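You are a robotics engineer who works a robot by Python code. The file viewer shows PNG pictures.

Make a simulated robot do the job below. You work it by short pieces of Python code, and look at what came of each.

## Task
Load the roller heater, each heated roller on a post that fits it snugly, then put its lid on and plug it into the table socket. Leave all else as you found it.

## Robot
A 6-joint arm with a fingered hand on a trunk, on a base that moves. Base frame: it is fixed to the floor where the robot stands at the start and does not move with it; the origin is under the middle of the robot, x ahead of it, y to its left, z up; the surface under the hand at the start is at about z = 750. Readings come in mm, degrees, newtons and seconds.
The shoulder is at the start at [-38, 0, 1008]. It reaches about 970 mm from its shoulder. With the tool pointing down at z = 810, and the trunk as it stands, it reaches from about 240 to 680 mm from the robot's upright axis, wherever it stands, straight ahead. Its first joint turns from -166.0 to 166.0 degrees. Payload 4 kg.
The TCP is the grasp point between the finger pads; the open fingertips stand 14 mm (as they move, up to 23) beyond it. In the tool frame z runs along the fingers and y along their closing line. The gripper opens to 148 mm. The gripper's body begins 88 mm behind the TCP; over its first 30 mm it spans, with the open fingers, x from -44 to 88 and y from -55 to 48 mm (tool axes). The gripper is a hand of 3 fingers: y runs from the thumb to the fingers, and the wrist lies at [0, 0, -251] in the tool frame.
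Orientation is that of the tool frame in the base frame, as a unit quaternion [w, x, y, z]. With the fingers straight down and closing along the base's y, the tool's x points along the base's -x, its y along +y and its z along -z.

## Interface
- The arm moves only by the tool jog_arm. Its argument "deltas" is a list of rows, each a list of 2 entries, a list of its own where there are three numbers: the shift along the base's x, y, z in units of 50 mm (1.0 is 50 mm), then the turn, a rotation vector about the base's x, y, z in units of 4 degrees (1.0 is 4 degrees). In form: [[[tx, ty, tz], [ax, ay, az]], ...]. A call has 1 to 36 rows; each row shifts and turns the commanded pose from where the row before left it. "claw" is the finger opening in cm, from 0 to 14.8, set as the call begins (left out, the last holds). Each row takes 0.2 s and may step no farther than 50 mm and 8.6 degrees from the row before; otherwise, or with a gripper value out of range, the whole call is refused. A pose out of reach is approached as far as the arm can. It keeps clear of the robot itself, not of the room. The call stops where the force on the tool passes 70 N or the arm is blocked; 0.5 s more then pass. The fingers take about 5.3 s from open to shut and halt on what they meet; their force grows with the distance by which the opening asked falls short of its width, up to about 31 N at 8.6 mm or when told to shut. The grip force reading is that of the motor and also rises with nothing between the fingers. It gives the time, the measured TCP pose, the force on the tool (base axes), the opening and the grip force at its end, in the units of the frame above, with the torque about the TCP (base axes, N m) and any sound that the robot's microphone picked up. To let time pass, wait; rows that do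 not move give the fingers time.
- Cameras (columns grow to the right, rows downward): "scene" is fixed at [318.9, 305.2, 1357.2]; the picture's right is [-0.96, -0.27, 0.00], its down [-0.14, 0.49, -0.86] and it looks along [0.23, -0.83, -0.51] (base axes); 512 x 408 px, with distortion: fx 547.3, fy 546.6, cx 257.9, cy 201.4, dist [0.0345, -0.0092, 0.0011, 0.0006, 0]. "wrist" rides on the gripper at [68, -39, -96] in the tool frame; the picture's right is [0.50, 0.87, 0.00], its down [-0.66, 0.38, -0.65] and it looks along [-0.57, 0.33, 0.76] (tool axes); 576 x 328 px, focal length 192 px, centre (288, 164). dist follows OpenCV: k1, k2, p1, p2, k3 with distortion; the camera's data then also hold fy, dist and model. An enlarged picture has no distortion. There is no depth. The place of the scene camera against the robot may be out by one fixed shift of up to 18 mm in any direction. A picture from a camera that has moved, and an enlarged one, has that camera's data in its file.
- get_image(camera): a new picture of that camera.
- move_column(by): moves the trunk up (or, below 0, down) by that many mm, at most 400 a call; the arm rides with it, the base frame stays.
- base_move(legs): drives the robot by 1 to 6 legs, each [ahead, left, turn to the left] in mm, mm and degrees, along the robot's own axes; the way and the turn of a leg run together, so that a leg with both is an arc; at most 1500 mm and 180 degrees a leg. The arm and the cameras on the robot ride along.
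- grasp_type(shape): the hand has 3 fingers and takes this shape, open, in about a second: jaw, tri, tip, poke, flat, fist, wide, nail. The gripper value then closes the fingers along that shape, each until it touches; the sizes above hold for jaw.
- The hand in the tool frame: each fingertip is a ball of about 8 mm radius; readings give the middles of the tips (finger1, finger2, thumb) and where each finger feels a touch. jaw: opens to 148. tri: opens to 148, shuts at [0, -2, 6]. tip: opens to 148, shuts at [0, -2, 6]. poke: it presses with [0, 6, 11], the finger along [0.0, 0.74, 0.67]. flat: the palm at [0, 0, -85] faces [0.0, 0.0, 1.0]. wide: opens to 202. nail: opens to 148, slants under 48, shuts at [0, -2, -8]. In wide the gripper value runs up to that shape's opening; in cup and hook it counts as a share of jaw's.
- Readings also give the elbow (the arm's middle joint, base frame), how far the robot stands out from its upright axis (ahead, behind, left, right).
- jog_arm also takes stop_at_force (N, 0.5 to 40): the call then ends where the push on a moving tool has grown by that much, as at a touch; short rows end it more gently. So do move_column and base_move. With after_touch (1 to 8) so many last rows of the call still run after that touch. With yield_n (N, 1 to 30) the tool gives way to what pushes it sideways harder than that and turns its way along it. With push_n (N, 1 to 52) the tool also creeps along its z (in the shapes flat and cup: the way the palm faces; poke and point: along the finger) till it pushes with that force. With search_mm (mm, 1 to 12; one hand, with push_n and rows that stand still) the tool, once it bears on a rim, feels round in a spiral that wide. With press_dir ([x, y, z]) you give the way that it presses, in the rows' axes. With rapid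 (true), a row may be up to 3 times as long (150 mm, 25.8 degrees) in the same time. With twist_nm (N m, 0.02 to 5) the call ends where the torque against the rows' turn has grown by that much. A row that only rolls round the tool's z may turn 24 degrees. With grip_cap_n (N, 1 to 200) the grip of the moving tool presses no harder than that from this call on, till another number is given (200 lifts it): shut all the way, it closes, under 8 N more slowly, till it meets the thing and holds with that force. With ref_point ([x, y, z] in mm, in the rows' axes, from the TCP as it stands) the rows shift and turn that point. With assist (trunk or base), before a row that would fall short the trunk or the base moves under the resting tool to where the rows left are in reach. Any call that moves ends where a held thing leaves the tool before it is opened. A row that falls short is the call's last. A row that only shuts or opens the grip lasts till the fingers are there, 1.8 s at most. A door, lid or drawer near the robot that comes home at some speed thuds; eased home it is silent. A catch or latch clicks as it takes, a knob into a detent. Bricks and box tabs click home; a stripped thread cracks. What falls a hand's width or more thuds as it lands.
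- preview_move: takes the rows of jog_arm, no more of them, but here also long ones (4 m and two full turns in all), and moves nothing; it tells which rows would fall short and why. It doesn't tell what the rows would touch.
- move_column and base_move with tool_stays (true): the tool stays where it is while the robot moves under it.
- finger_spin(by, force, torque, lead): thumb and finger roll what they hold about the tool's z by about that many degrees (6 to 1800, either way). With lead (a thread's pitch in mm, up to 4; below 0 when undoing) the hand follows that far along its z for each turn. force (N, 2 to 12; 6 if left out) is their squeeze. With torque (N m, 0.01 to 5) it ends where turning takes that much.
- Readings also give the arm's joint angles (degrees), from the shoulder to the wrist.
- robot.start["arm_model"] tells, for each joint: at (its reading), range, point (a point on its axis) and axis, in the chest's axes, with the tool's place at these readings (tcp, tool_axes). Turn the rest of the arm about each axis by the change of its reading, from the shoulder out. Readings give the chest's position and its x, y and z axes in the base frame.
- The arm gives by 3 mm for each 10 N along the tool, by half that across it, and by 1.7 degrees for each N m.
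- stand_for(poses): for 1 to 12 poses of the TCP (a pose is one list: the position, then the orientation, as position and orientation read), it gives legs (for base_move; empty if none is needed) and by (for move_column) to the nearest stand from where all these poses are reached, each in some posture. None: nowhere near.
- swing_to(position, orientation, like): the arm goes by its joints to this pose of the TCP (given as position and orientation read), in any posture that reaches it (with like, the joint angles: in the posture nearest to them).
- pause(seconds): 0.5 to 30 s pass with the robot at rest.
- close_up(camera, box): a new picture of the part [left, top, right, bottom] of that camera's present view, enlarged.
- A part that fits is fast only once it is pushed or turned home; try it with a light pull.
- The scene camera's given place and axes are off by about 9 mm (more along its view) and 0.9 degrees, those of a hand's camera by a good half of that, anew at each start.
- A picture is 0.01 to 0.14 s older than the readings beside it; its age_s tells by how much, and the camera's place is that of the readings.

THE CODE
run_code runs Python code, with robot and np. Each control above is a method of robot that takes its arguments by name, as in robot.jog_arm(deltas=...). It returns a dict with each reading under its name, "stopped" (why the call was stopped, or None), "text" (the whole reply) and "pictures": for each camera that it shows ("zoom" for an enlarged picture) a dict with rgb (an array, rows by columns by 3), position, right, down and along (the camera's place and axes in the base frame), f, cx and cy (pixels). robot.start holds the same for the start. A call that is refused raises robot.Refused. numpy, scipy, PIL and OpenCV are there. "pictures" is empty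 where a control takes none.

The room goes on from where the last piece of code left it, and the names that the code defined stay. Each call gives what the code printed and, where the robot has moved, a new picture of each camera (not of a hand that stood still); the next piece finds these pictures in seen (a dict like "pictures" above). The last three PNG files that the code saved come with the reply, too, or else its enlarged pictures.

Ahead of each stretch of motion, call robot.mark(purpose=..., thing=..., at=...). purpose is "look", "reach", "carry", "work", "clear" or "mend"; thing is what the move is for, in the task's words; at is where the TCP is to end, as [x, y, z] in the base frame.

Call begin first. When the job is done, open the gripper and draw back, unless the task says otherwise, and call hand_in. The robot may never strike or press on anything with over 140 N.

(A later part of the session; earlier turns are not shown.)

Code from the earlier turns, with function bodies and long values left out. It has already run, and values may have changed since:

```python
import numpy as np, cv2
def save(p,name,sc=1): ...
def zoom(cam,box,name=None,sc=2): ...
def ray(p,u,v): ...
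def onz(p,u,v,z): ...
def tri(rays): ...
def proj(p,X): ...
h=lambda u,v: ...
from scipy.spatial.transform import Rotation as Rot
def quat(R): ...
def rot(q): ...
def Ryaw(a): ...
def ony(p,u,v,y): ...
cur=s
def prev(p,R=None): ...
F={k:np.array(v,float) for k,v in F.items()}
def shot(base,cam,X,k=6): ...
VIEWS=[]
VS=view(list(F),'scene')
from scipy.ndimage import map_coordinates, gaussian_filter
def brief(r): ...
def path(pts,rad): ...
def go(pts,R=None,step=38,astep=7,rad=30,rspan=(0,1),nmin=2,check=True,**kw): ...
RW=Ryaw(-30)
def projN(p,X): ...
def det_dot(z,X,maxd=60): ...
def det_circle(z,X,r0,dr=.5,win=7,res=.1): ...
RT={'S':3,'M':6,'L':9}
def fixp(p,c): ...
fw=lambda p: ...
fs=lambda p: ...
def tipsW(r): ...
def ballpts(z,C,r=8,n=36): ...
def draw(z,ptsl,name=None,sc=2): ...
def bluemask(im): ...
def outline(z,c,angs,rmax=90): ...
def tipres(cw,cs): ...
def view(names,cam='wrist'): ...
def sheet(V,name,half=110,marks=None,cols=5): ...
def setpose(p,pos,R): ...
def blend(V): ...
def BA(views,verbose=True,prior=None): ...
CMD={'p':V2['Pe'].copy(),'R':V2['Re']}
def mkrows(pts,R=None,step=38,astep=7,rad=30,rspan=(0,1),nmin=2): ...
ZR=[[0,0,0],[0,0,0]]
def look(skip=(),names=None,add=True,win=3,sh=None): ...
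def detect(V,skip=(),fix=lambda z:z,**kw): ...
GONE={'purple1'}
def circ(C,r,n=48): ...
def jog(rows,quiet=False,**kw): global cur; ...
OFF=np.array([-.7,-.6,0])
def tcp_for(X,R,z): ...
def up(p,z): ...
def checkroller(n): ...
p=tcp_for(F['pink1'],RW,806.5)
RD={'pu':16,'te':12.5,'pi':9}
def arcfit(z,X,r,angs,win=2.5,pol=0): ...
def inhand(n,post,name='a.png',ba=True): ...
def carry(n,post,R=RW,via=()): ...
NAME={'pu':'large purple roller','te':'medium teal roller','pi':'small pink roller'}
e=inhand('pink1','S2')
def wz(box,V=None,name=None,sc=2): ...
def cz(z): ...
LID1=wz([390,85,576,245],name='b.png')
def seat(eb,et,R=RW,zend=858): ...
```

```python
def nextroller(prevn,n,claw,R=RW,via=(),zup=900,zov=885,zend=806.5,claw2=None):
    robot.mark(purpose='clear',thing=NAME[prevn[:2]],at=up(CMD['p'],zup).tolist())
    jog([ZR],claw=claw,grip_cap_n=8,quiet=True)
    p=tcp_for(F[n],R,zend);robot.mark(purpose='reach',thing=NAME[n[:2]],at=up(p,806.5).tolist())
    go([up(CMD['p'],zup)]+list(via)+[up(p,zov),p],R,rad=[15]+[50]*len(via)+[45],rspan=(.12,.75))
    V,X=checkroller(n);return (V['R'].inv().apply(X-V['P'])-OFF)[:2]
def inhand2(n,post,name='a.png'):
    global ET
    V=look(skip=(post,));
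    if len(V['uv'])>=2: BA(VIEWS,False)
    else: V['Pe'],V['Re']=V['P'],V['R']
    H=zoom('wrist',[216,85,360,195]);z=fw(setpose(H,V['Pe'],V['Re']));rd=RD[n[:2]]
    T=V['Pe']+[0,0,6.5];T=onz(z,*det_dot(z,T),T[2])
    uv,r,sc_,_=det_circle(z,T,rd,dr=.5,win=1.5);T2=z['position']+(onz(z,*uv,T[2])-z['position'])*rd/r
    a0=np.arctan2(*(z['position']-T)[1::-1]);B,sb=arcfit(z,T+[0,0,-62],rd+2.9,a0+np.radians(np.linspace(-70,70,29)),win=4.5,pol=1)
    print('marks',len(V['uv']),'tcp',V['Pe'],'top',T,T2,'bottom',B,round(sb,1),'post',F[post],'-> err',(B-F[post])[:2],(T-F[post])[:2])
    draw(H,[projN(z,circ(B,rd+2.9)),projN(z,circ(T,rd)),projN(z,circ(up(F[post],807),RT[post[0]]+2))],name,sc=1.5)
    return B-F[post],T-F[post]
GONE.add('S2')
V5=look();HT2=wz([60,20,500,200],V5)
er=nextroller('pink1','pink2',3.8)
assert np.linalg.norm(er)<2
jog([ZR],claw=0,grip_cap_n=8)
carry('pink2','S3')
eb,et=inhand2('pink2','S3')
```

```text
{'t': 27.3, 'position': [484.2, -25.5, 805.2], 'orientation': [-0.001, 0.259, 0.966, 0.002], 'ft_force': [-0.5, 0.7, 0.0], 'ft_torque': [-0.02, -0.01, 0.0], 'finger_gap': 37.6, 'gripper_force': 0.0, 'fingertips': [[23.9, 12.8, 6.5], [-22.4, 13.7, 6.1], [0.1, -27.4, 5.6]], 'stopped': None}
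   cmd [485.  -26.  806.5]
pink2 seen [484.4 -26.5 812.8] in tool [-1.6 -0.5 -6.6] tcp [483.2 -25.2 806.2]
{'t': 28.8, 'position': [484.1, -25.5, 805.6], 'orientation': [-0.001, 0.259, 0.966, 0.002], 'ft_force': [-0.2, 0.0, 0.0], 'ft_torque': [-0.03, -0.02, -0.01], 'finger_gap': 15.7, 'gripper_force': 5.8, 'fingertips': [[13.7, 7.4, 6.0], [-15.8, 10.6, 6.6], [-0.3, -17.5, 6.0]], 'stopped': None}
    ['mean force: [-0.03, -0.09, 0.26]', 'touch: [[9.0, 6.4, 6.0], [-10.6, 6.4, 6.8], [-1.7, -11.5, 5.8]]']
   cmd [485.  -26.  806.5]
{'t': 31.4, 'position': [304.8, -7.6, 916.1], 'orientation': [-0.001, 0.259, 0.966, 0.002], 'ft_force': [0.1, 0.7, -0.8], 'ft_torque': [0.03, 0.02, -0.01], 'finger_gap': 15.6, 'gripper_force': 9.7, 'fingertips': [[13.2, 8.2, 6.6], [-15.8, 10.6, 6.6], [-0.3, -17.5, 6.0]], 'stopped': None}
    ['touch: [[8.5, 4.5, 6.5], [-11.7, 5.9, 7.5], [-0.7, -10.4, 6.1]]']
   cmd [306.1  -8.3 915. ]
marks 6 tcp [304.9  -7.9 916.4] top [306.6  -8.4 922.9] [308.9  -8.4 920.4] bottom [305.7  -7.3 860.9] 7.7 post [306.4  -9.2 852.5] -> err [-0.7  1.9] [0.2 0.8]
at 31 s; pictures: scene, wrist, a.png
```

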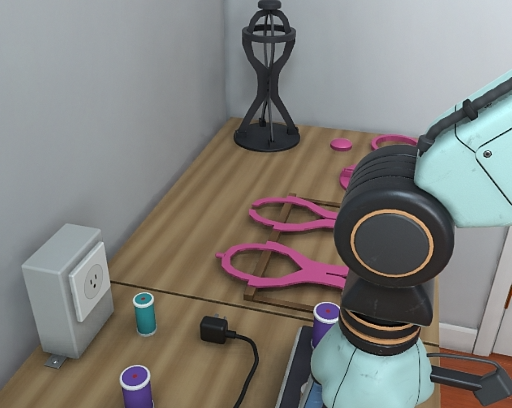

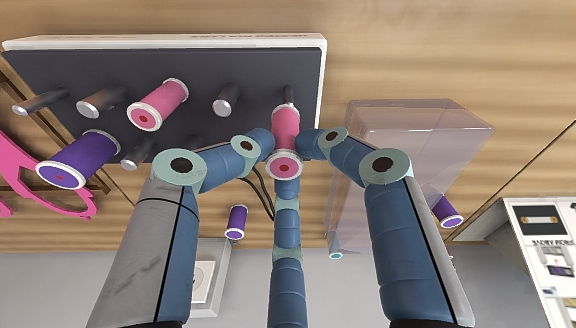

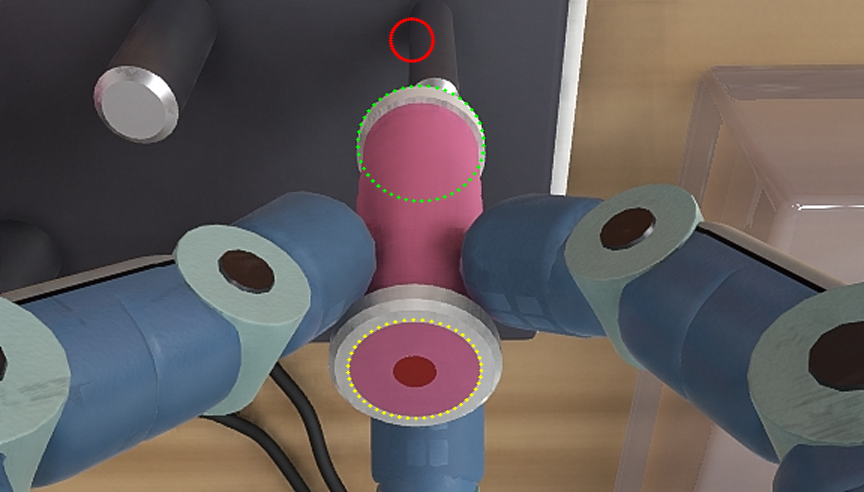

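```python
F['S3']=F['Mf2']+(F['Mf2']-F['S1'])/3
print({n:F[n].round(1).tolist() for n in F})
V=VIEWS[-1]
H=wz([238,80,338,185],V);z=cz(H)
T=V['Pe']+[0,0,6.5];T=onz(z,*det_dot(z,T),T[2])
H2=wz([238,140,334,194],V);z2=cz(H2);print(det_circle(z2,T,9,dr=.5,win=1.5)[1:3])
eb,et=inhand2('pink2','S3')
LID2=wz([310,85,520,265],name='b.png');HT3=wz([0,20,340,200],name='c.png')
```

```text
{'teal1': [640.9, -250.0, 812.6], 'purple1': [483.4, -175.0, 812.6], 'purple2': [586.9, -113.4, 812.6], 'pink1': [486.2, -107.3, 812.6], 'pink2': [485.6, -27.2, 812.6], 'teal2': [686.3, 1.6, 812.6], 'teal3': [692.8, 106.7, 812.6], 'teal4': [690.9, 315.4, 812.6], 'pink3': [717.0, 386.2, 812.6], 'purple3': [545.0, 286.0, 812.6], 'S1': [301.9, -236.3, 852.5], 'L1': [365.8, -236.4, 852.5], 'Mf1': [301.9, -178.4, 852.5], 'Mb1': [365.8, -178.4, 852.5], 'S2': [301.8, -120.5, 852.5], 'L2': [365.8, -120.5, 852.5], 'Mf2': [301.9, -62.5, 852.5], 'Mb2': [365.8, -62.5, 852.5], 'S3': [301.9, -4.6, 852.5], 'L3': [365.8, -4.6, 852.5]}
(np.float64(8.744054127283459), np.float64(3.3494521902554886))
marks 6 tcp [305.   -7.9 916.4] top [306.6  -8.4 922.9] [309.   -8.5 920.3] bottom [305.8  -7.3 860.9] 7.5 post [301.9  -4.6 852.5] -> err [ 3.9 -2.8] [ 4.7 -3.9]
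at 31 s; pictures: a.png, b.png, c.png
```

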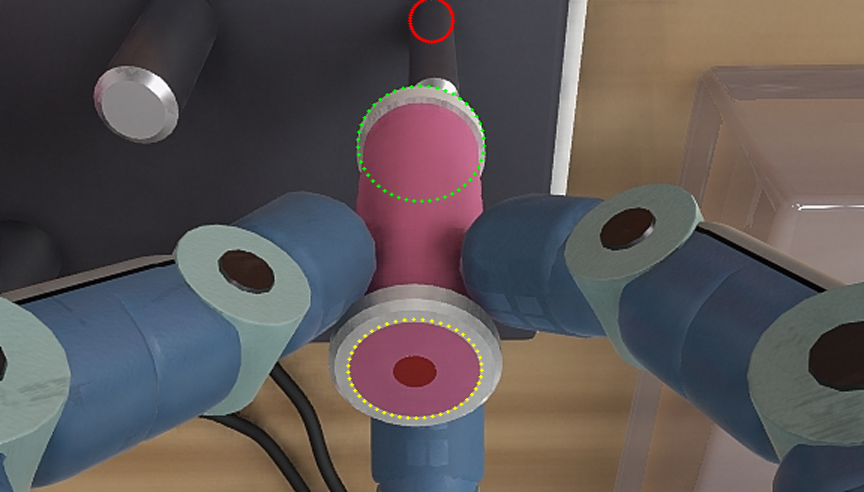

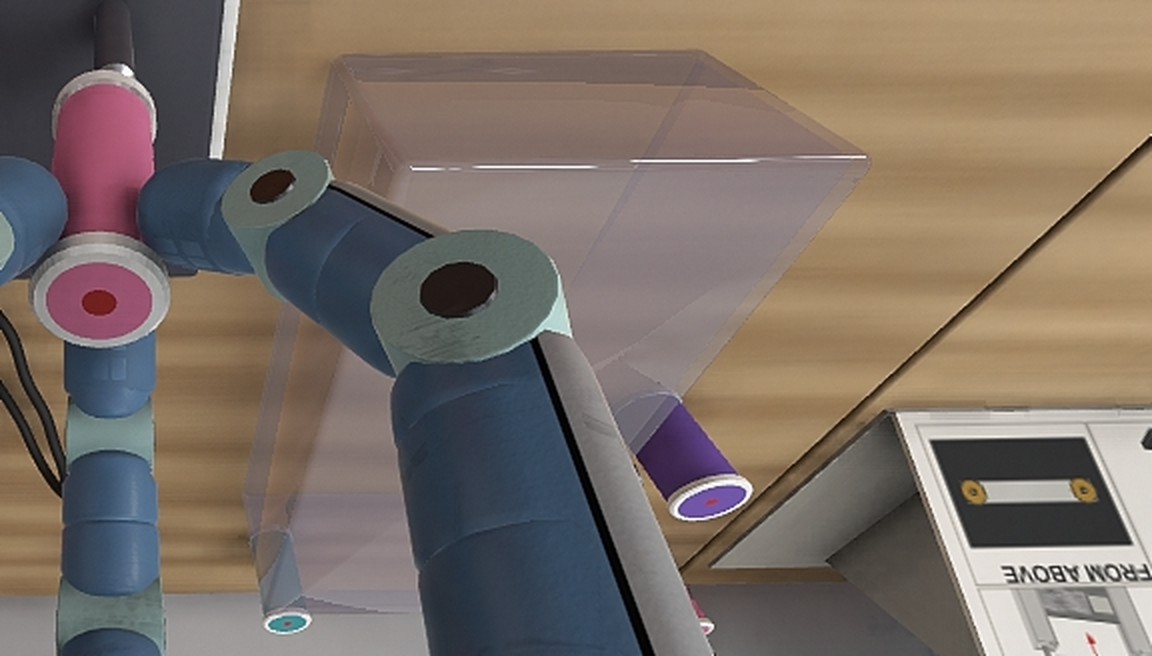

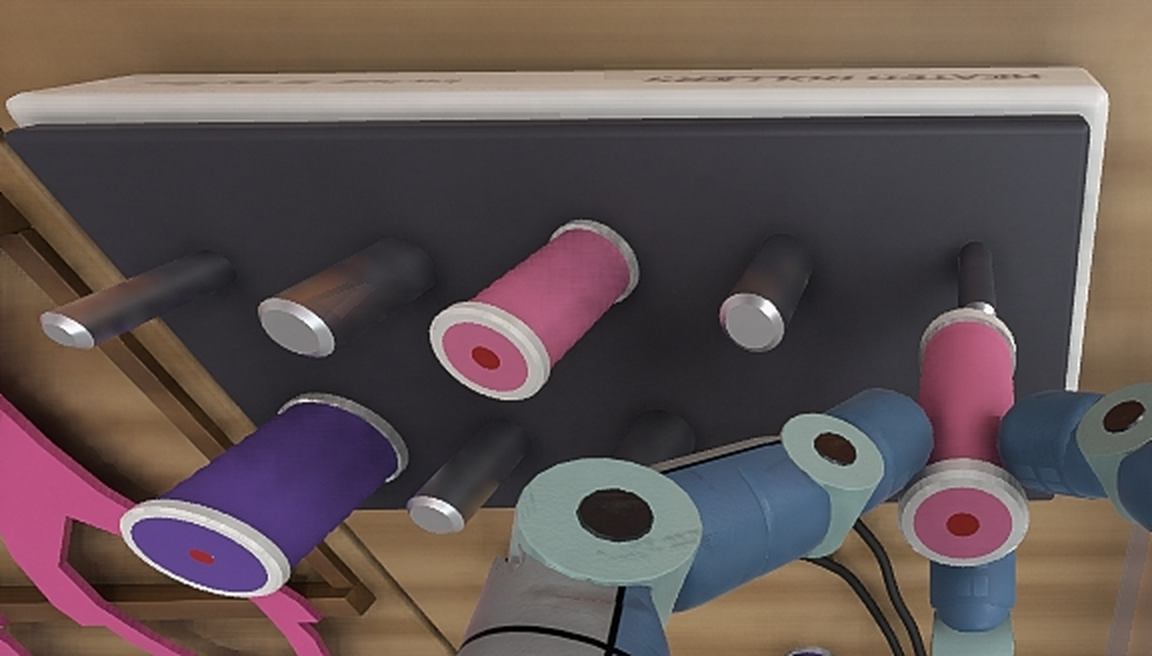

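```python
z=cz(LID2);F['purple3']=onz(z,712/2,502/2,812.6);print(F['purple3'],onz(cz(LID1),878/2,568/2,812.6))
def seat(eb,et,R=RW,zend=858):
    c=CMD['p'].copy();a=up(c-.95*eb,c[2]-5.5);b=up(c-.6*et-.4*eb,zend)
    go([a,b],R,step=5,rad=3,stop_at_force=5)
    assert cur['position'][2]<864.5,'not down'
seat(eb+[.4,0,0],et+[.4,0,0])
GONE.add('S3')
er=nextroller('pink2','purple2',5.4)
assert np.linalg.norm(er)<2
jog([ZR],claw=0,grip_cap_n=8)
carry('purple2','L2')
eb,et=inhand2('purple2','L2')
```

```text
[554.9 307.  812.6] [553.8 305.8 812.6]
{'t': 35.0, 'position': [300.2, -4.3, 862.2], 'orientation': [-0.001, 0.259, 0.966, 0.002], 'ft_force': [-0.6, 0.6, 1.2], 'ft_torque': [-0.04, -0.01, 0.02], 'finger_gap': 16.1, 'gripper_force': 12.5, 'fingertips': [[12.7, 7.4, 5.1], [-15.2, 9.4, 6.5], [0.1, -15.6, 5.3]], 'stopped': "stopped in row 15: the force on the tool changed by as much as was asked; the commanded pose now lies on the row's line, as far along as the tool got"}
    ['touch: [[8.2, 4.9, 5.2], [-11.8, 6.0, 7.3], [-1.0, -11.9, 6.7]]', "stopped in row 15: the force on the tool changed by as much as was asked; the commanded pose now lies on the row's line, as far along as the tool got"]
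   cmd [301.4  -5.  862.2]
{'t': 39.2, 'position': [585.0, -112.7, 806.8], 'orientation': [-0.002, 0.259, 0.966, 0.002], 'ft_force': [0.4, 0.2, -1.1], 'ft_torque': [0.0, 0.01, 0.02], 'finger_gap': 55.9, 'gripper_force': 0.1, 'fingertips': [[30.3, 18.5, 6.9], [-30.0, 16.9, 5.9], [0.0, -35.0, 4.7]], 'stopped': None}
   cmd [ 586.6 -112.6  806.5]
purple2 seen [ 588.  -112.6  812.6] in tool [-2.5  1.2 -6.1] tcp [ 585.3 -112.3  806.5]
Traceback (most recent call last):
  File "code23", line 10, in <module>
    assert np.linalg.norm(er)<2
           ^^^^^^^^^^^^^^^^^^^^
AssertionError
at 39 s; pictures: scene, wrist, 255_zoom.png
```

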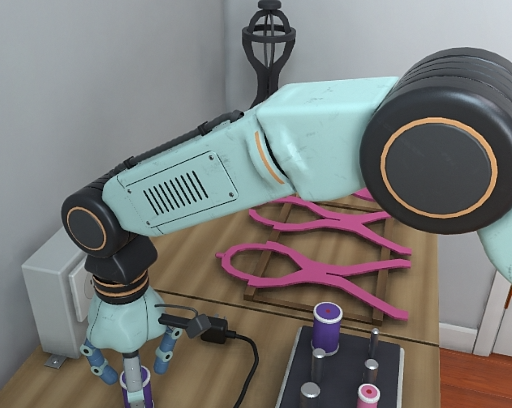

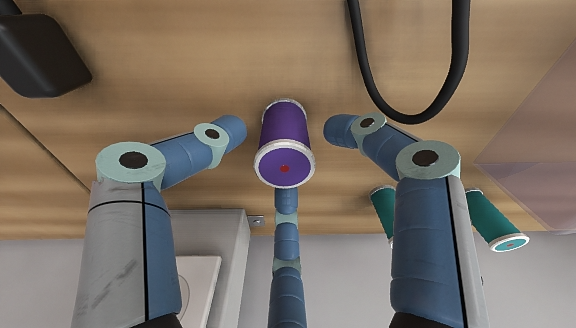

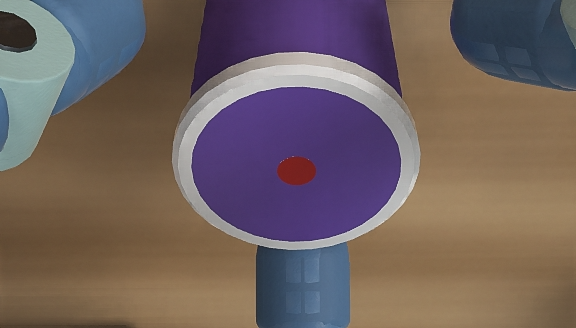

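```python
CMD['p']=CMD['p']+[-1.1,.4,0]
def grip(er,R=RW):
    d=R.apply([er[0],er[1],0])
    if np.linalg.norm(er)>1.3:
        jog([[(.85*d/50).tolist(),[0,0,0]],ZR],claw=0,grip_cap_n=8)
        if cur['gripper_force']<4: jog([ZR]*3,claw=0)
    else: jog([ZR],claw=0,grip_cap_n=8)
    assert cur['gripper_force']>3
grip(er)
carry('purple2','L2')
eb,et=inhand2('purple2','L2')
```

```text
{'t': 40.1, 'position': [586.6, -111.5, 805.0], 'orientation': [-0.001, 0.259, 0.966, 0.002], 'ft_force': [0.3, 0.4, 0.3], 'ft_torque': [0.01, 0.01, 0.0], 'finger_gap': 34.4, 'gripper_force': 0.2, 'fingertips': [[21.1, 13.5, 6.1], [-20.9, 12.1, 5.5], [-0.1, -27.3, 6.4]], 'stopped': None}
    ['touch: [[15.9, 7.7, 5.3], [-14.4, 7.5, 6.2], [1.6, -20.3, 5.9]]']
   cmd [ 587.5 -111.7  806.5]
{'t': 40.9, 'position': [586.5, -111.4, 804.8], 'orientation': [-0.001, 0.259, 0.966, 0.002], 'ft_force': [-0.1, 0.4, 0.6], 'ft_torque': [-0.01, 0.02, 0.0], 'finger_gap': 33.1, 'gripper_force': 5.8, 'fingertips': [[21.7, 11.9, 5.7], [-18.9, 11.7, 6.1], [-0.8, -25.0, 6.0]], 'stopped': None}
    ['mean force: [0.34, -0.17, 0.14]', 'touch: [[17.0, 8.1, 5.8], [-14.3, 8.9, 6.3], [1.0, -19.7, 6.2]]']
   cmd [ 587.5 -111.7  806.5]
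{'t': 43.7, 'position': [366.0, -120.1, 913.5], 'orientation': [0.0, 0.259, 0.966, 0.001], 'ft_force': [0.0, 0.0, -0.4], 'ft_torque': [-0.02, -0.03, 0.02], 'finger_gap': 33.1, 'gripper_force': 9.7, 'fingertips': [[20.4, 11.6, 4.8], [-19.4, 10.5, 6.1], [-0.8, -25.0, 6.0]], 'stopped': None}
    ['touch: [[15.8, 8.4, 5.1], [-15.0, 8.3, 6.0], [1.1, -19.4, 5.7]]']
   cmd [ 365.5 -119.6  915. ]
marks 11 tcp [ 365.1 -120.6  914.7] top [ 364.4 -121.   921.2] [ 364.6 -120.9  921. ] bottom [ 364.9 -120.6  859.2] 9.3 post [ 365.8 -120.5  852.5] -> err [-0.9 -0. ] [-1.4 -0.4]
at 44 s; pictures: scene, wrist, a.png
```

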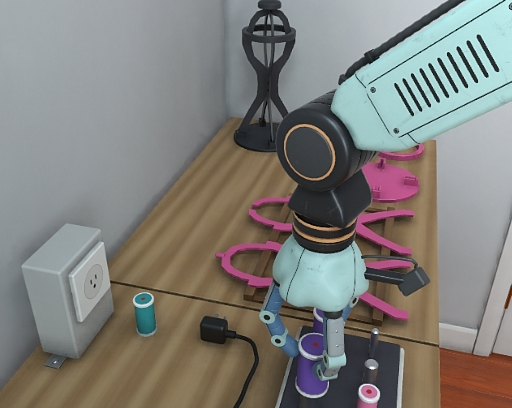

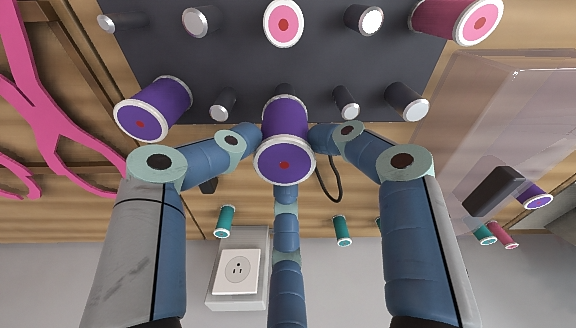

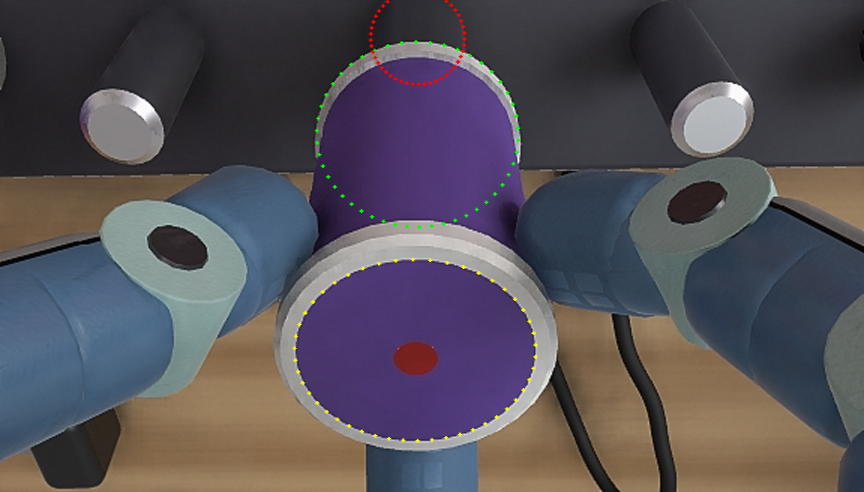

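```python
LID3=wz([400,40,576,260],name='b.png');SK2=wz([190,243,290,300])
seat(eb,et);GONE.add('L2')
robot.mark(purpose='clear',thing='large purple roller',at=up(CMD['p'],915).tolist())
jog([ZR],claw=4.8,grip_cap_n=8,quiet=True)
go([up(CMD['p'],915)],RW)
robot.mark(purpose='reach',thing='medium teal roller',at=[686,2,806])
cur=robot.base_move(legs=[[110,138,0]]);print(cur['text'])
```

```text
{'t': 47.1, 'position': [366.3, -119.1, 860.8], 'orientation': [-0.001, 0.259, 0.966, 0.002], 'ft_force': [0.1, -0.1, 1.5], 'ft_torque': [-0.02, -0.02, 0.0], 'finger_gap': 33.2, 'gripper_force': 13.0, 'fingertips': [[20.4, 11.6, 4.8], [-19.4, 10.5, 6.1], [-0.8, -25.0, 6.0]], 'stopped': "stopped in row 14: the force on the tool changed by as much as was asked; the commanded pose now lies on the row's line, as far along as the tool got"}
    ['touch: [[16.3, 8.7, 4.8], [-14.9, 7.8, 6.1], [0.7, -21.0, 6.9]]', "stopped in row 14: the force on the tool changed by as much as was asked; the commanded pose now lies on the row's line, as far along as the tool got"]
   cmd [ 366.7 -119.4  860.8]
{'t': 49.0, 'position': [365.4, -119.7, 914.4], 'orientation': [0.0, 0.259, 0.966, 0.001], 'ft_force': [-1.2, 0.3, -0.7], 'ft_torque': [0.03, -0.03, -0.01], 'finger_gap': 48.8, 'gripper_force': 0.1, 'fingertips': [[28.5, 15.8, 4.9], [-27.6, 17.0, 5.2], [0.4, -32.0, 6.7]], 'stopped': None}
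   cmd [ 366.7 -119.4  915. ]
t: 50.9
position: [475.4, 17.7, 913.8]
orientation: [-0.001, 0.259, 0.966, 0.002]
ft_force: [0.4, -0.7, 0.4]
ft_torque: [-0.02, -0.03, 0.0]
finger_gap: 48.8
gripper_force: 0.1
shape: jaw
fingertips: [[28.5, 15.8, 4.9], [-27.6, 17.0, 5.2], [0.4, -32.0, 6.7]]
joint angles: [18.2, 4.3, 0.0, 115.3, 4.7, 50.0, -80.7]
elbow: [204.7, 118.3, 1359.0]
trunk travel left (down, up): [-157.0, 160.0]
robot x, y, heading: [111.5, 137.5, -0.1]
stands out: [435.0, 315.0, 364.0, 260.0]
chest position: [44.1, 138.2, 1014.4]
chest axes: [[0.9812, 0.0001, -0.1932], [0.0, 1.0, 0.0005], [0.1932, -0.0005, 0.9812]]
at 51 s; pictures: scene, wrist, b.png
```

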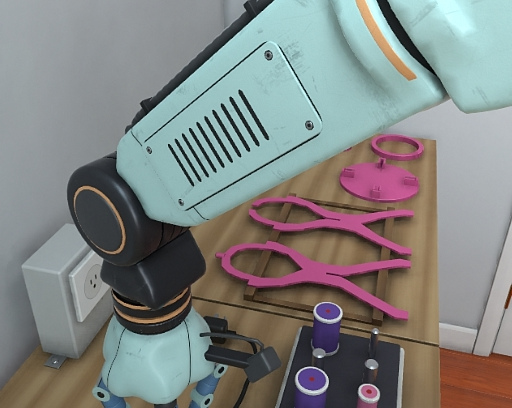

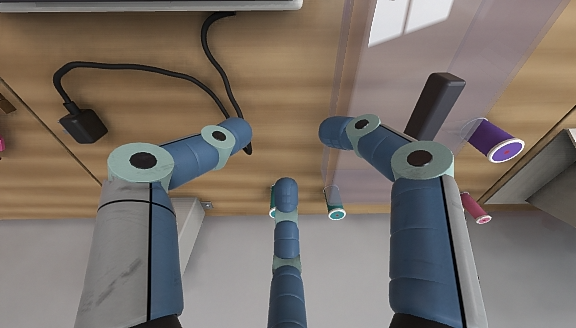

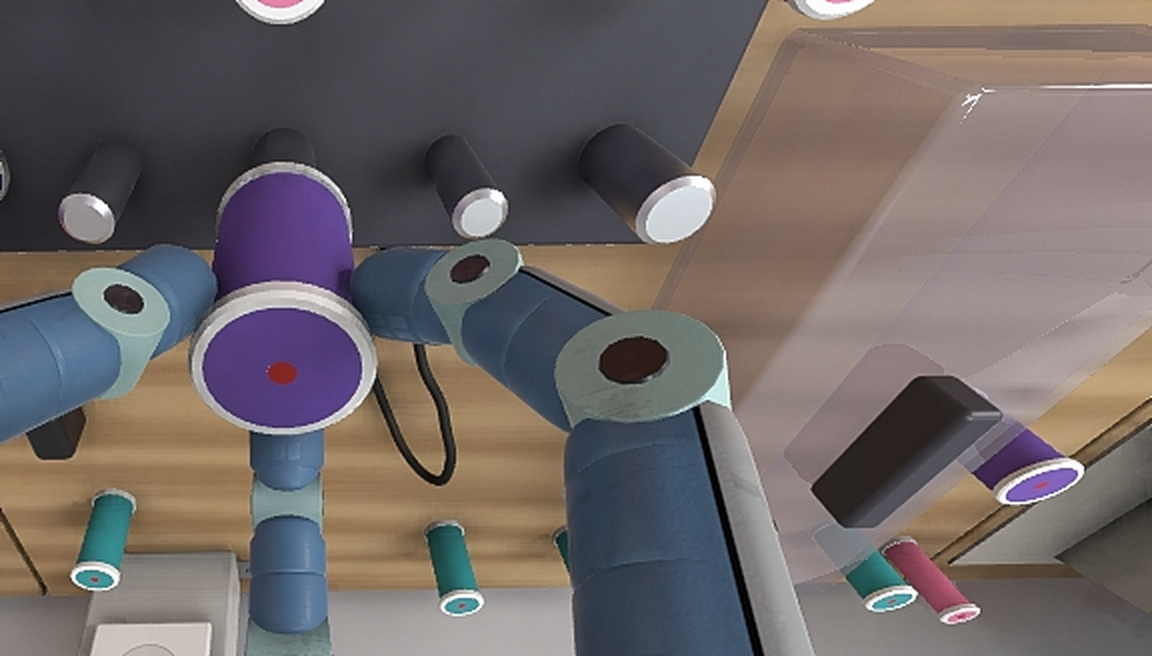

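```python
V6=look(add=False)
for n,uv in V6['uv'].items(): print(n,onz(fw(V6['z'][n]),*uv,F[n][2])-F[n])
CMD['p']=V6['P'].copy();CMD['R']=RW;print(V6['P'])
LID4=wz([310,0,576,225],V6,'a.png');HN1=wz([385,65,495,150],V6,'b.png')
r2_=lambda z,u,v:ray(cz(z),(u+.5)/2-.5,(v+.5)/2-.5)
print('bottom near-right',tri([r2_(LID1,549,73),r2_(LID2,338,55),r2_(LID3,790,30)]))
print('bottom near-left',tri([r2_(LID1,952,66),r2_(LID2,705,50)]))
print('top near-right',tri([r2_(LID1,708,205),r2_(LID2,405,168),r2_(LID3,975,92)]))
print('handle',tri([r2_(LID1,787,520),r2_(LID3,1002,415)]),tri([r2_(LID1,750,520),r2_(LID3,972,415)]),tri([r2_(LID1,697,467),r2_(LID3,918,377)]),tri([r2_(LID1,590,581),r2_(LID3,812,488)]),tri([r2_(LID1,622,633),r2_(LID3,843,527)]))
print('far bottom',onz(cz(LID2),243/2,495/2,751))
```

```text
teal3 [-0.2  1.1  0. ]
pink3 [0.  1.7 0. ]
purple3 [-0.1  1.6  0. ]
[475.8  18.3 914.9]
bottom near-right (array([338.1,  82.1, 750. ]), [0.8893172682474472, 0.017187044906110255, 0.8730263944759687])
bottom near-left (array([338.5, 224.9, 748. ]), [0.12182968949888934, 0.12182968949880207])
top near-right (array([339.1,  81.3, 830.6]), [0.8667252515970035, 0.4896313162183434, 0.44178134659247176])
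handle (array([450.9, 158.8, 854.5]), [0.08469061879675505, 0.08469061879666161]) (array([449.5, 144.9, 855.3]), [0.11561080145904519, 0.11561080145898656]) (array([450.7, 144.4, 831.9]), [0.10768457610234838, 0.10768457610261915]) (array([525.1, 143.2, 833.1]), [0.0016020392423782904, 0.0016020392425970724]) (array([524.6, 141.6, 856.2]), [0.08270962850816876, 0.082709628508344])
far bottom [639.4  81.1 751. ]
at 51 s; pictures: a.png, b.png
```

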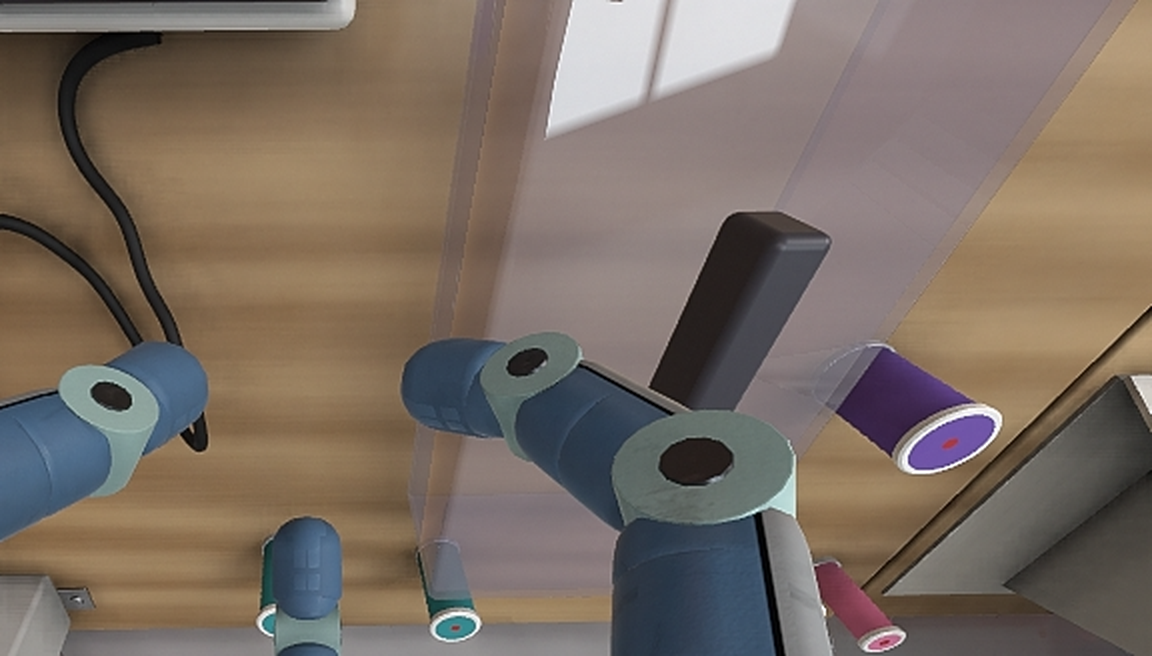

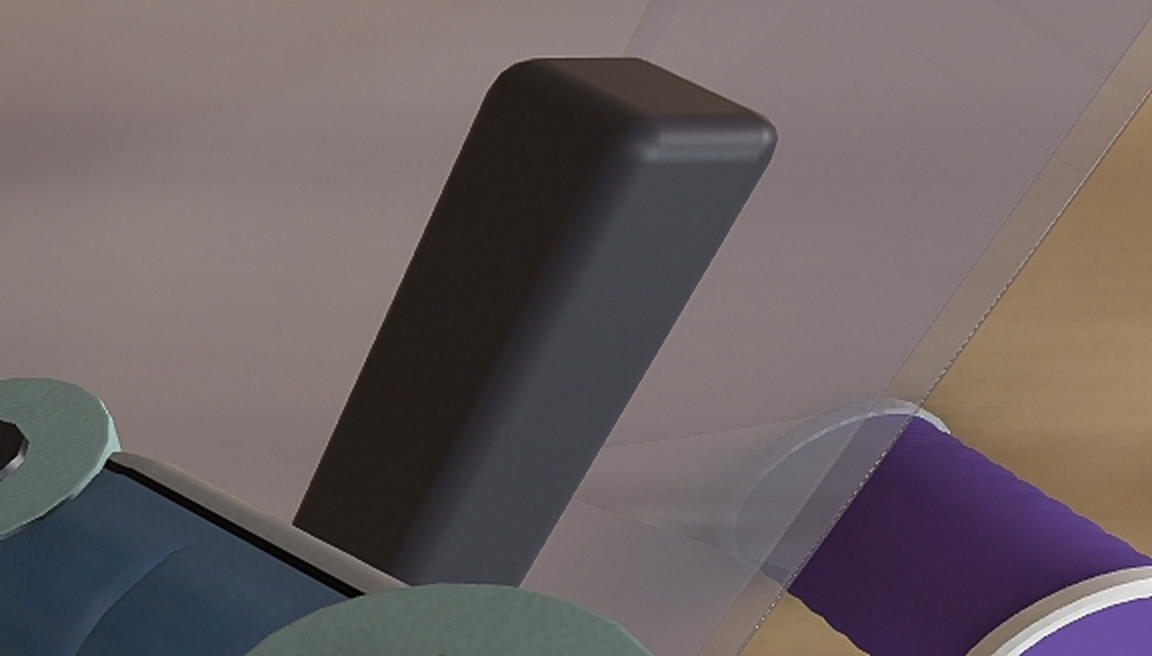

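```python
VIEWS.append(V6);BA(VIEWS,False)
n='teal2';p=tcp_for(F[n],RW,806.5);robot.mark(purpose='reach',thing=NAME['te'],at=p.tolist())
go([up(p,885),p],RW,rad=[45])
V,X=checkroller(n);er=(V['R'].inv().apply(X-V['P'])-OFF)[:2]
assert np.linalg.norm(er)<5
V7=look();W1=wz([330,20,576,328],V7,'b.png');W1f=wz([0,0,576,328],V7,'c.png')
def grip(er,R=RW):
    d=R.apply([er[0],er[1],0])
    if np.linalg.norm(er)>1.5: jog([[(.85*d/50).tolist(),[0,0,0]]]+[ZR]*5,claw=0,grip_cap_n=8)
    else: jog([ZR],claw=0,grip_cap_n=8)
    assert cur['gripper_force']>3
grip(er)
carry(n,'Mb2')
eb,et=inhand2(n,'Mb2')
```

```text
{'t': 53.3, 'position': [687.3, 3.4, 805.1], 'orientation': [-0.001, 0.259, 0.966, 0.002], 'ft_force': [0.0, 0.1, 0.3], 'ft_torque': [0.03, 0.01, -0.01], 'finger_gap': 48.8, 'gripper_force': 0.1, 'fingertips': [[28.5, 15.8, 4.9], [-27.6, 17.0, 5.2], [0.4, -32.0, 6.7]], 'stopped': None}
   cmd [685.9   2.7 806.5]
teal2 seen [686.7   2.4 812.6] in tool [-0.1 -1.3 -7. ] tcp [687.3   3.6 805.6]
{'t': 54.7, 'position': [687.3, 3.5, 805.2], 'orientation': [-0.001, 0.259, 0.966, 0.002], 'ft_force': [0.0, -0.5, 0.3], 'ft_torque': [0.03, 0.01, -0.02], 'finger_gap': 26.9, 'gripper_force': 8.0, 'fingertips': [[19.5, 11.3, 4.6], [-18.2, 11.4, 6.0], [-0.2, -19.2, 6.4]], 'stopped': None}
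    ['mean force: [0.05, -0.15, 0.17]', 'touch: [[15.3, 7.9, 4.9], [-12.8, 7.0, 5.6], [1.1, -13.4, 5.5]]']
   cmd [685.9   2.7 806.5]
{'t': 58.2, 'position': [366.2, -62.0, 915.3], 'orientation': [-0.001, 0.259, 0.966, 0.002], 'ft_force': [0.2, 0.1, -1.0], 'ft_torque': [-0.03, 0.01, -0.04], 'finger_gap': 26.6, 'gripper_force': 13.3, 'fingertips': [[19.5, 11.3, 4.6], [-17.0, 10.1, 5.5], [0.3, -19.2, 4.8]], 'stopped': None}
    ['touch: [[15.6, 6.5, 4.6], [-13.4, 6.8, 5.3], [1.3, -14.2, 4.5]]']
   cmd [365.4 -61.6 915. ]
marks 9 tcp [366.4 -61.7 915.5] top [367.5 -59.6 922. ] [367.2 -59.6 922.4] bottom [367.8 -59.2 860. ] 8.9 post [365.7 -62.4 852.6] -> err [2.2 3.3] [1.9 2.9]
at 58 s; pictures: scene, wrist, b.png, c.png, a.png
```

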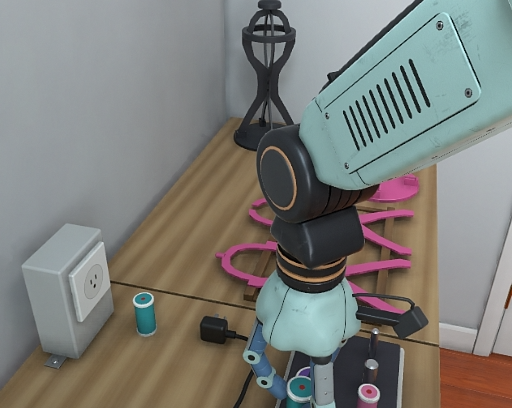

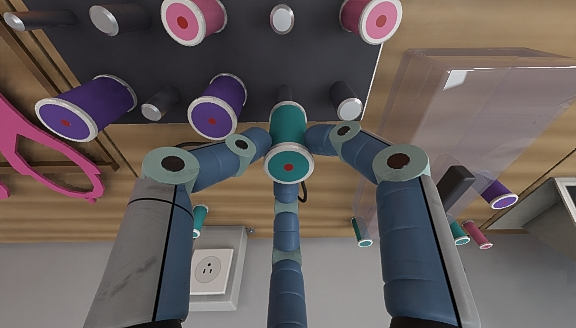

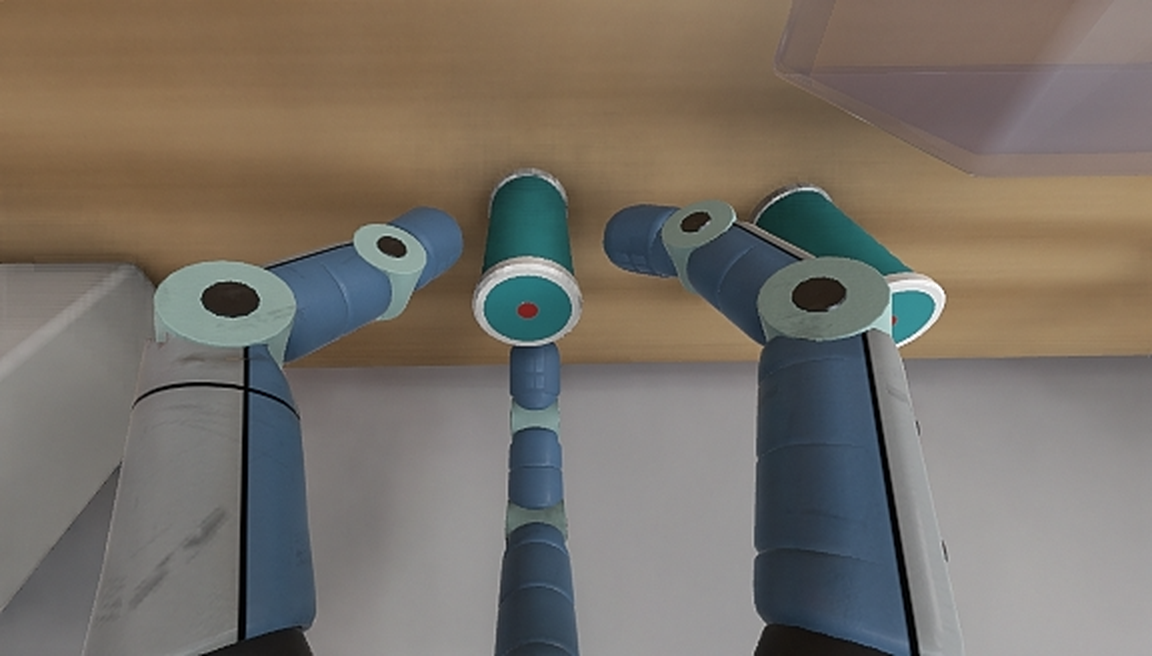

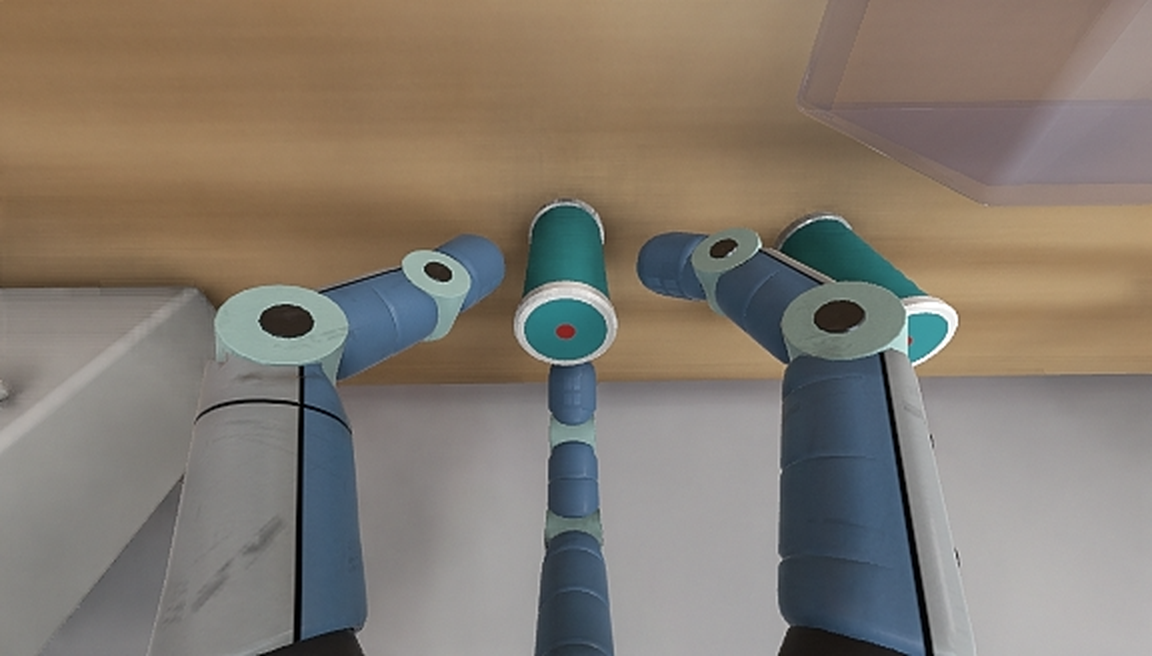

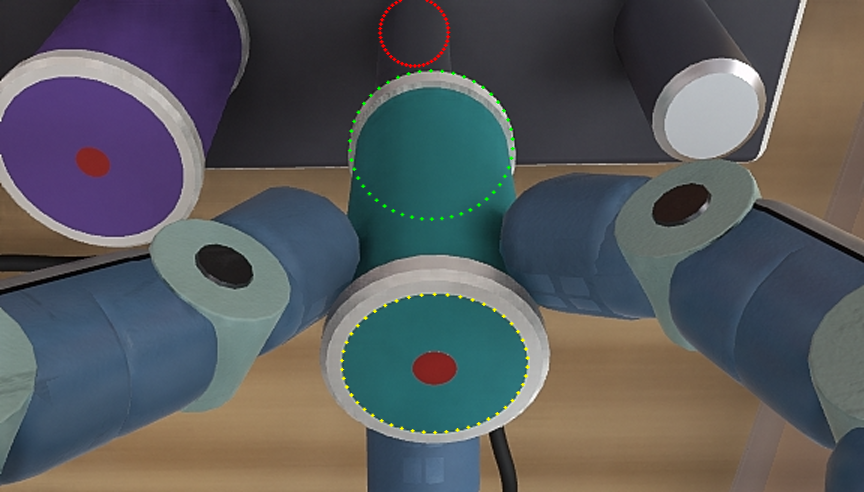

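```python
z=cz(W1f);print('table back edge',onz(z,350,190,750.5),onz(z,550,187,750.5),'lid far',onz(z,799/2,108/2,750.5),onz(z,987/2,205/2,831.5))
z=cz(LID4);print('card',onz(z,883/2,593/2,750.5),onz(z,1117/2,378/2,750.5))
seat(eb,et);GONE.add('Mb2')
OFF=np.array([0,1.2,0]);CMD['p']=CMD['p']+[1,.3,0]
n='teal3';er=nextroller('teal2',n,4.0,zup=905,zov=895)
assert np.linalg.norm(er)<5
V8=look();W2=wz([0,0,576,328],V8,'c.png')
grip(er)
carry(n,'Mf2')
eb,et=inhand2(n,'Mf2')
```

```text
table back edge [781.2  77.3 750.5] [782.3 312.4 750.5] lid far [641.5  82.5 750.5] [640.6  79.3 831.5]
card [748.5 456.8 750.5] [559.8 457.2 750.5]
{'t': 61.6, 'position': [366.3, -64.2, 860.1], 'orientation': [-0.001, 0.259, 0.966, 0.002], 'ft_force': [1.0, -0.4, 2.3], 'ft_torque': [-0.03, -0.01, 0.02], 'finger_gap': 26.7, 'gripper_force': 14.0, 'fingertips': [[19.5, 11.3, 4.6], [-17.8, 10.5, 5.3], [0.3, -19.2, 4.8]], 'stopped': "stopped in row 14: the force on the tool changed by as much as was asked; the commanded pose now lies on the row's line, as far along as the tool got"}
    ['touch: [[14.7, 7.6, 4.5], [-11.9, 7.0, 4.4], [1.5, -14.6, 5.1]]', "stopped in row 14: the force on the tool changed by as much as was asked; the commanded pose now lies on the row's line, as far along as the tool got"]
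   cmd [363.4 -64.6 860. ]
{'t': 66.2, 'position': [691.5, 105.7, 806.9], 'orientation': [-0.001, 0.259, 0.966, 0.002], 'ft_force': [-0.8, 0.7, -1.2], 'ft_torque': [-0.01, -0.02, 0.01], 'finger_gap': 40.0, 'gripper_force': 0.1, 'fingertips': [[23.3, 13.7, 5.1], [-23.8, 14.2, 5.1], [-0.4, -27.7, 5.7]], 'stopped': None}
   cmd [691.7 106.2 806.5]
teal3 seen [694.3 108.6 812.7] in tool [-1.1  3.8 -5.2] tcp [691.4 105.9 807.5]
{'t': 67.5, 'position': [692.6, 106.8, 807.6], 'orientation': [-0.001, 0.259, 0.966, 0.002], 'ft_force': [-0.2, -0.5, -0.6], 'ft_torque': [-0.03, 0.03, 0.01], 'finger_gap': 25.7, 'gripper_force': 7.9, 'fingertips': [[18.7, 10.4, 6.7], [-17.8, 10.5, 5.2], [0.3, -20.5, 6.4]], 'stopped': None}
    ['mean force: [-0.13, 0.02, 0.32]', 'touch: [[14.3, 7.0, 6.2], [-13.5, 7.7, 4.6], [0.7, -13.1, 6.0]]']
   cmd [693.7 107.6 806.5]
{'t': 71.3, 'position': [301.4, -63.5, 916.0], 'orientation': [-0.001, 0.259, 0.966, 0.002], 'ft_force': [-0.1, 0.5, -0.3], 'ft_torque': [0.0, 0.0, 0.03], 'finger_gap': 26.4, 'gripper_force': 13.9, 'fingertips': [[17.7, 10.0, 5.9], [-17.2, 9.4, 5.1], [-0.2, -19.7, 5.4]], 'stopped': None}
    ['touch: [[13.5, 8.2, 5.9], [-13.2, 7.4, 5.0], [0.7, -13.9, 5.3]]']
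   cmd [301.2 -63.5 915. ]
marks 6 tcp [301.5 -64.9 915.1] top [302.7 -63.2 921.6] [302.9 -63.2 921.5] bottom [303.2 -63.7 859.6] 8.9 post [301.7 -62.4 852.6] -> err [ 1.5 -1.3] [ 1.  -0.8]
at 71 s; pictures: scene, wrist, c.png, a.png
```

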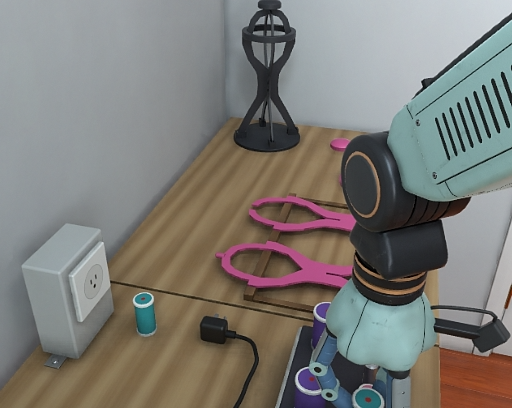

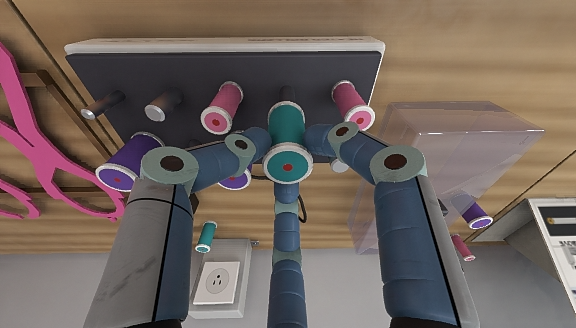

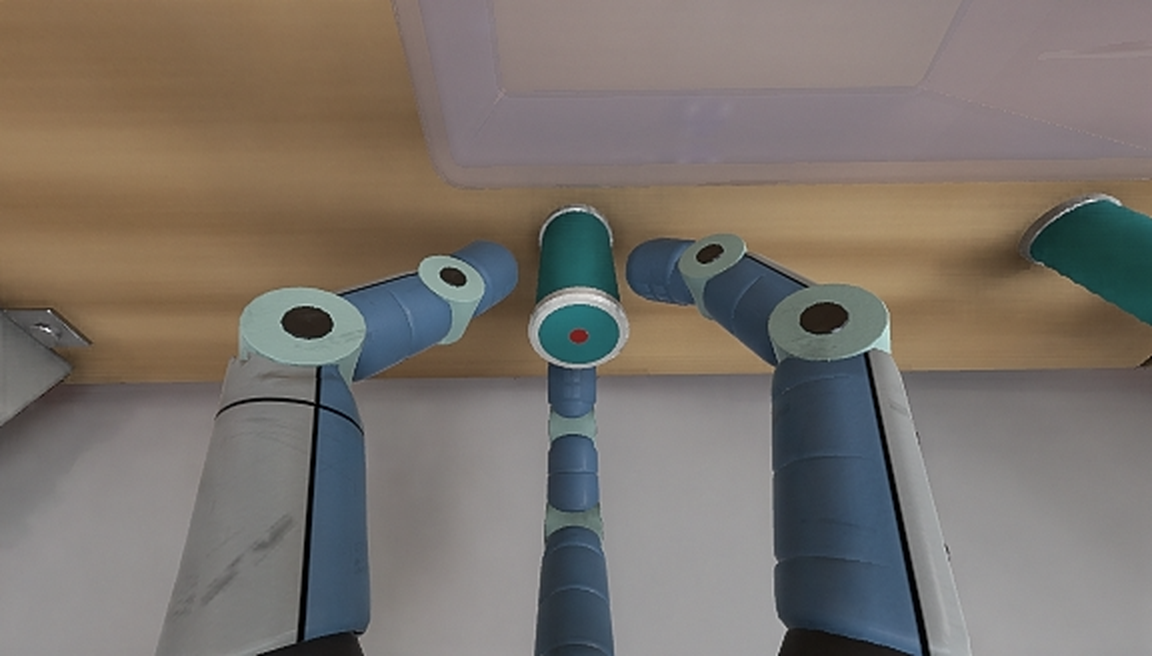

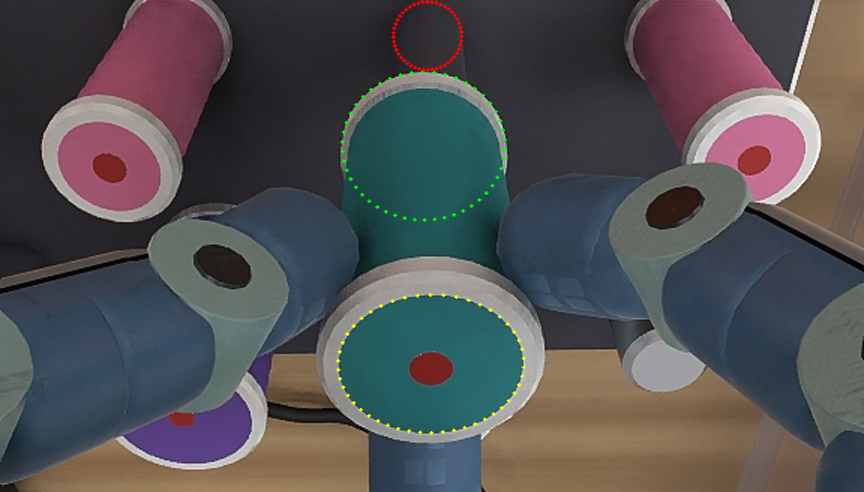

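```python
seat(eb,et);GONE.add('Mf2')
def approach(prevn,n,claw,R=RW,via=(),zup=905,zov=895,zend=845):
    robot.mark(purpose='clear',thing=NAME[prevn[:2]],at=up(CMD['p'],zup).tolist())
    jog([ZR],claw=claw,grip_cap_n=8)
    p=tcp_for(F[n],R,zend);robot.mark(purpose='reach',thing=NAME[n[:2]],at=up(p,806.5).tolist())
    go([up(CMD['p'],zup)]+list(via)+[up(p,zov),p],R,rad=[15]+[50]*len(via)+[45],rspan=(.12,.85))
    V,X=checkroller(n);return V,X
def descend(n,V,X,claw,R=RW):
    CMD['p']=CMD['p']+(V['P']-CMD['p'])*[1,1,.3]
    go([tcp_for(X,R,806.5)],R,step=16,claw=claw)
    V,X=checkroller(n);return (V['R'].inv().apply(X-V['P'])-OFF)[:2]
n='teal4';V,X=approach('teal3',n,3.5)
V9=look();W3=wz([0,0,576,328],V9,'c.png')
```

```text
{'t': 74.7, 'position': [299.4, -62.6, 861.4], 'orientation': [-0.001, 0.259, 0.966, 0.002], 'ft_force': [0.0, -1.1, 1.4], 'ft_torque': [0.01, 0.0, 0.01], 'finger_gap': 26.7, 'gripper_force': 14.1, 'fingertips': [[18.6, 10.3, 4.8], [-18.3, 10.2, 4.1], [-0.2, -19.7, 5.4]], 'stopped': "stopped in row 14: the force on the tool changed by as much as was asked; the commanded pose now lies on the row's line, as far along as the tool got"}
    ['touch: [[14.5, 8.0, 5.1], [-13.2, 7.4, 4.2], [1.0, -14.0, 4.4]]', "stopped in row 14: the force on the tool changed by as much as was asked; the commanded pose now lies on the row's line, as far along as the tool got"]
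   cmd [300.  -62.5 861.4]
{'t': 75.9, 'position': [299.3, -62.6, 861.1], 'orientation': [-0.001, 0.259, 0.966, 0.002], 'ft_force': [-0.8, -0.3, 0.5], 'ft_torque': [0.02, -0.02, -0.03], 'finger_gap': 35.3, 'gripper_force': 0.0, 'fingertips': [[22.0, 11.5, 6.2], [-20.9, 12.1, 4.6], [0.9, -24.5, 6.5]], 'stopped': None}
    ['mean force: [-0.03, -0.08, 0.94]']
   cmd [300.  -62.5 861.4]
{'t': 80.0, 'position': [689.4, 314.9, 845.6], 'orientation': [-0.001, 0.259, 0.966, 0.002], 'ft_force': [0.2, -0.6, -0.1], 'ft_torque': [0.0, -0.01, -0.02], 'finger_gap': 35.8, 'gripper_force': 0.0, 'fingertips': [[22.1, 13.7, 6.4], [-22.5, 11.8, 5.1], [0.9, -24.5, 6.5]], 'stopped': None}
   cmd [689.8 315.1 845. ]
teal4 seen [691.7 317.1 812.7] in tool [-0.4  3.1 32.8] tcp [689.8 314.6 845.4]
at 80 s; pictures: scene, wrist, c.png
```

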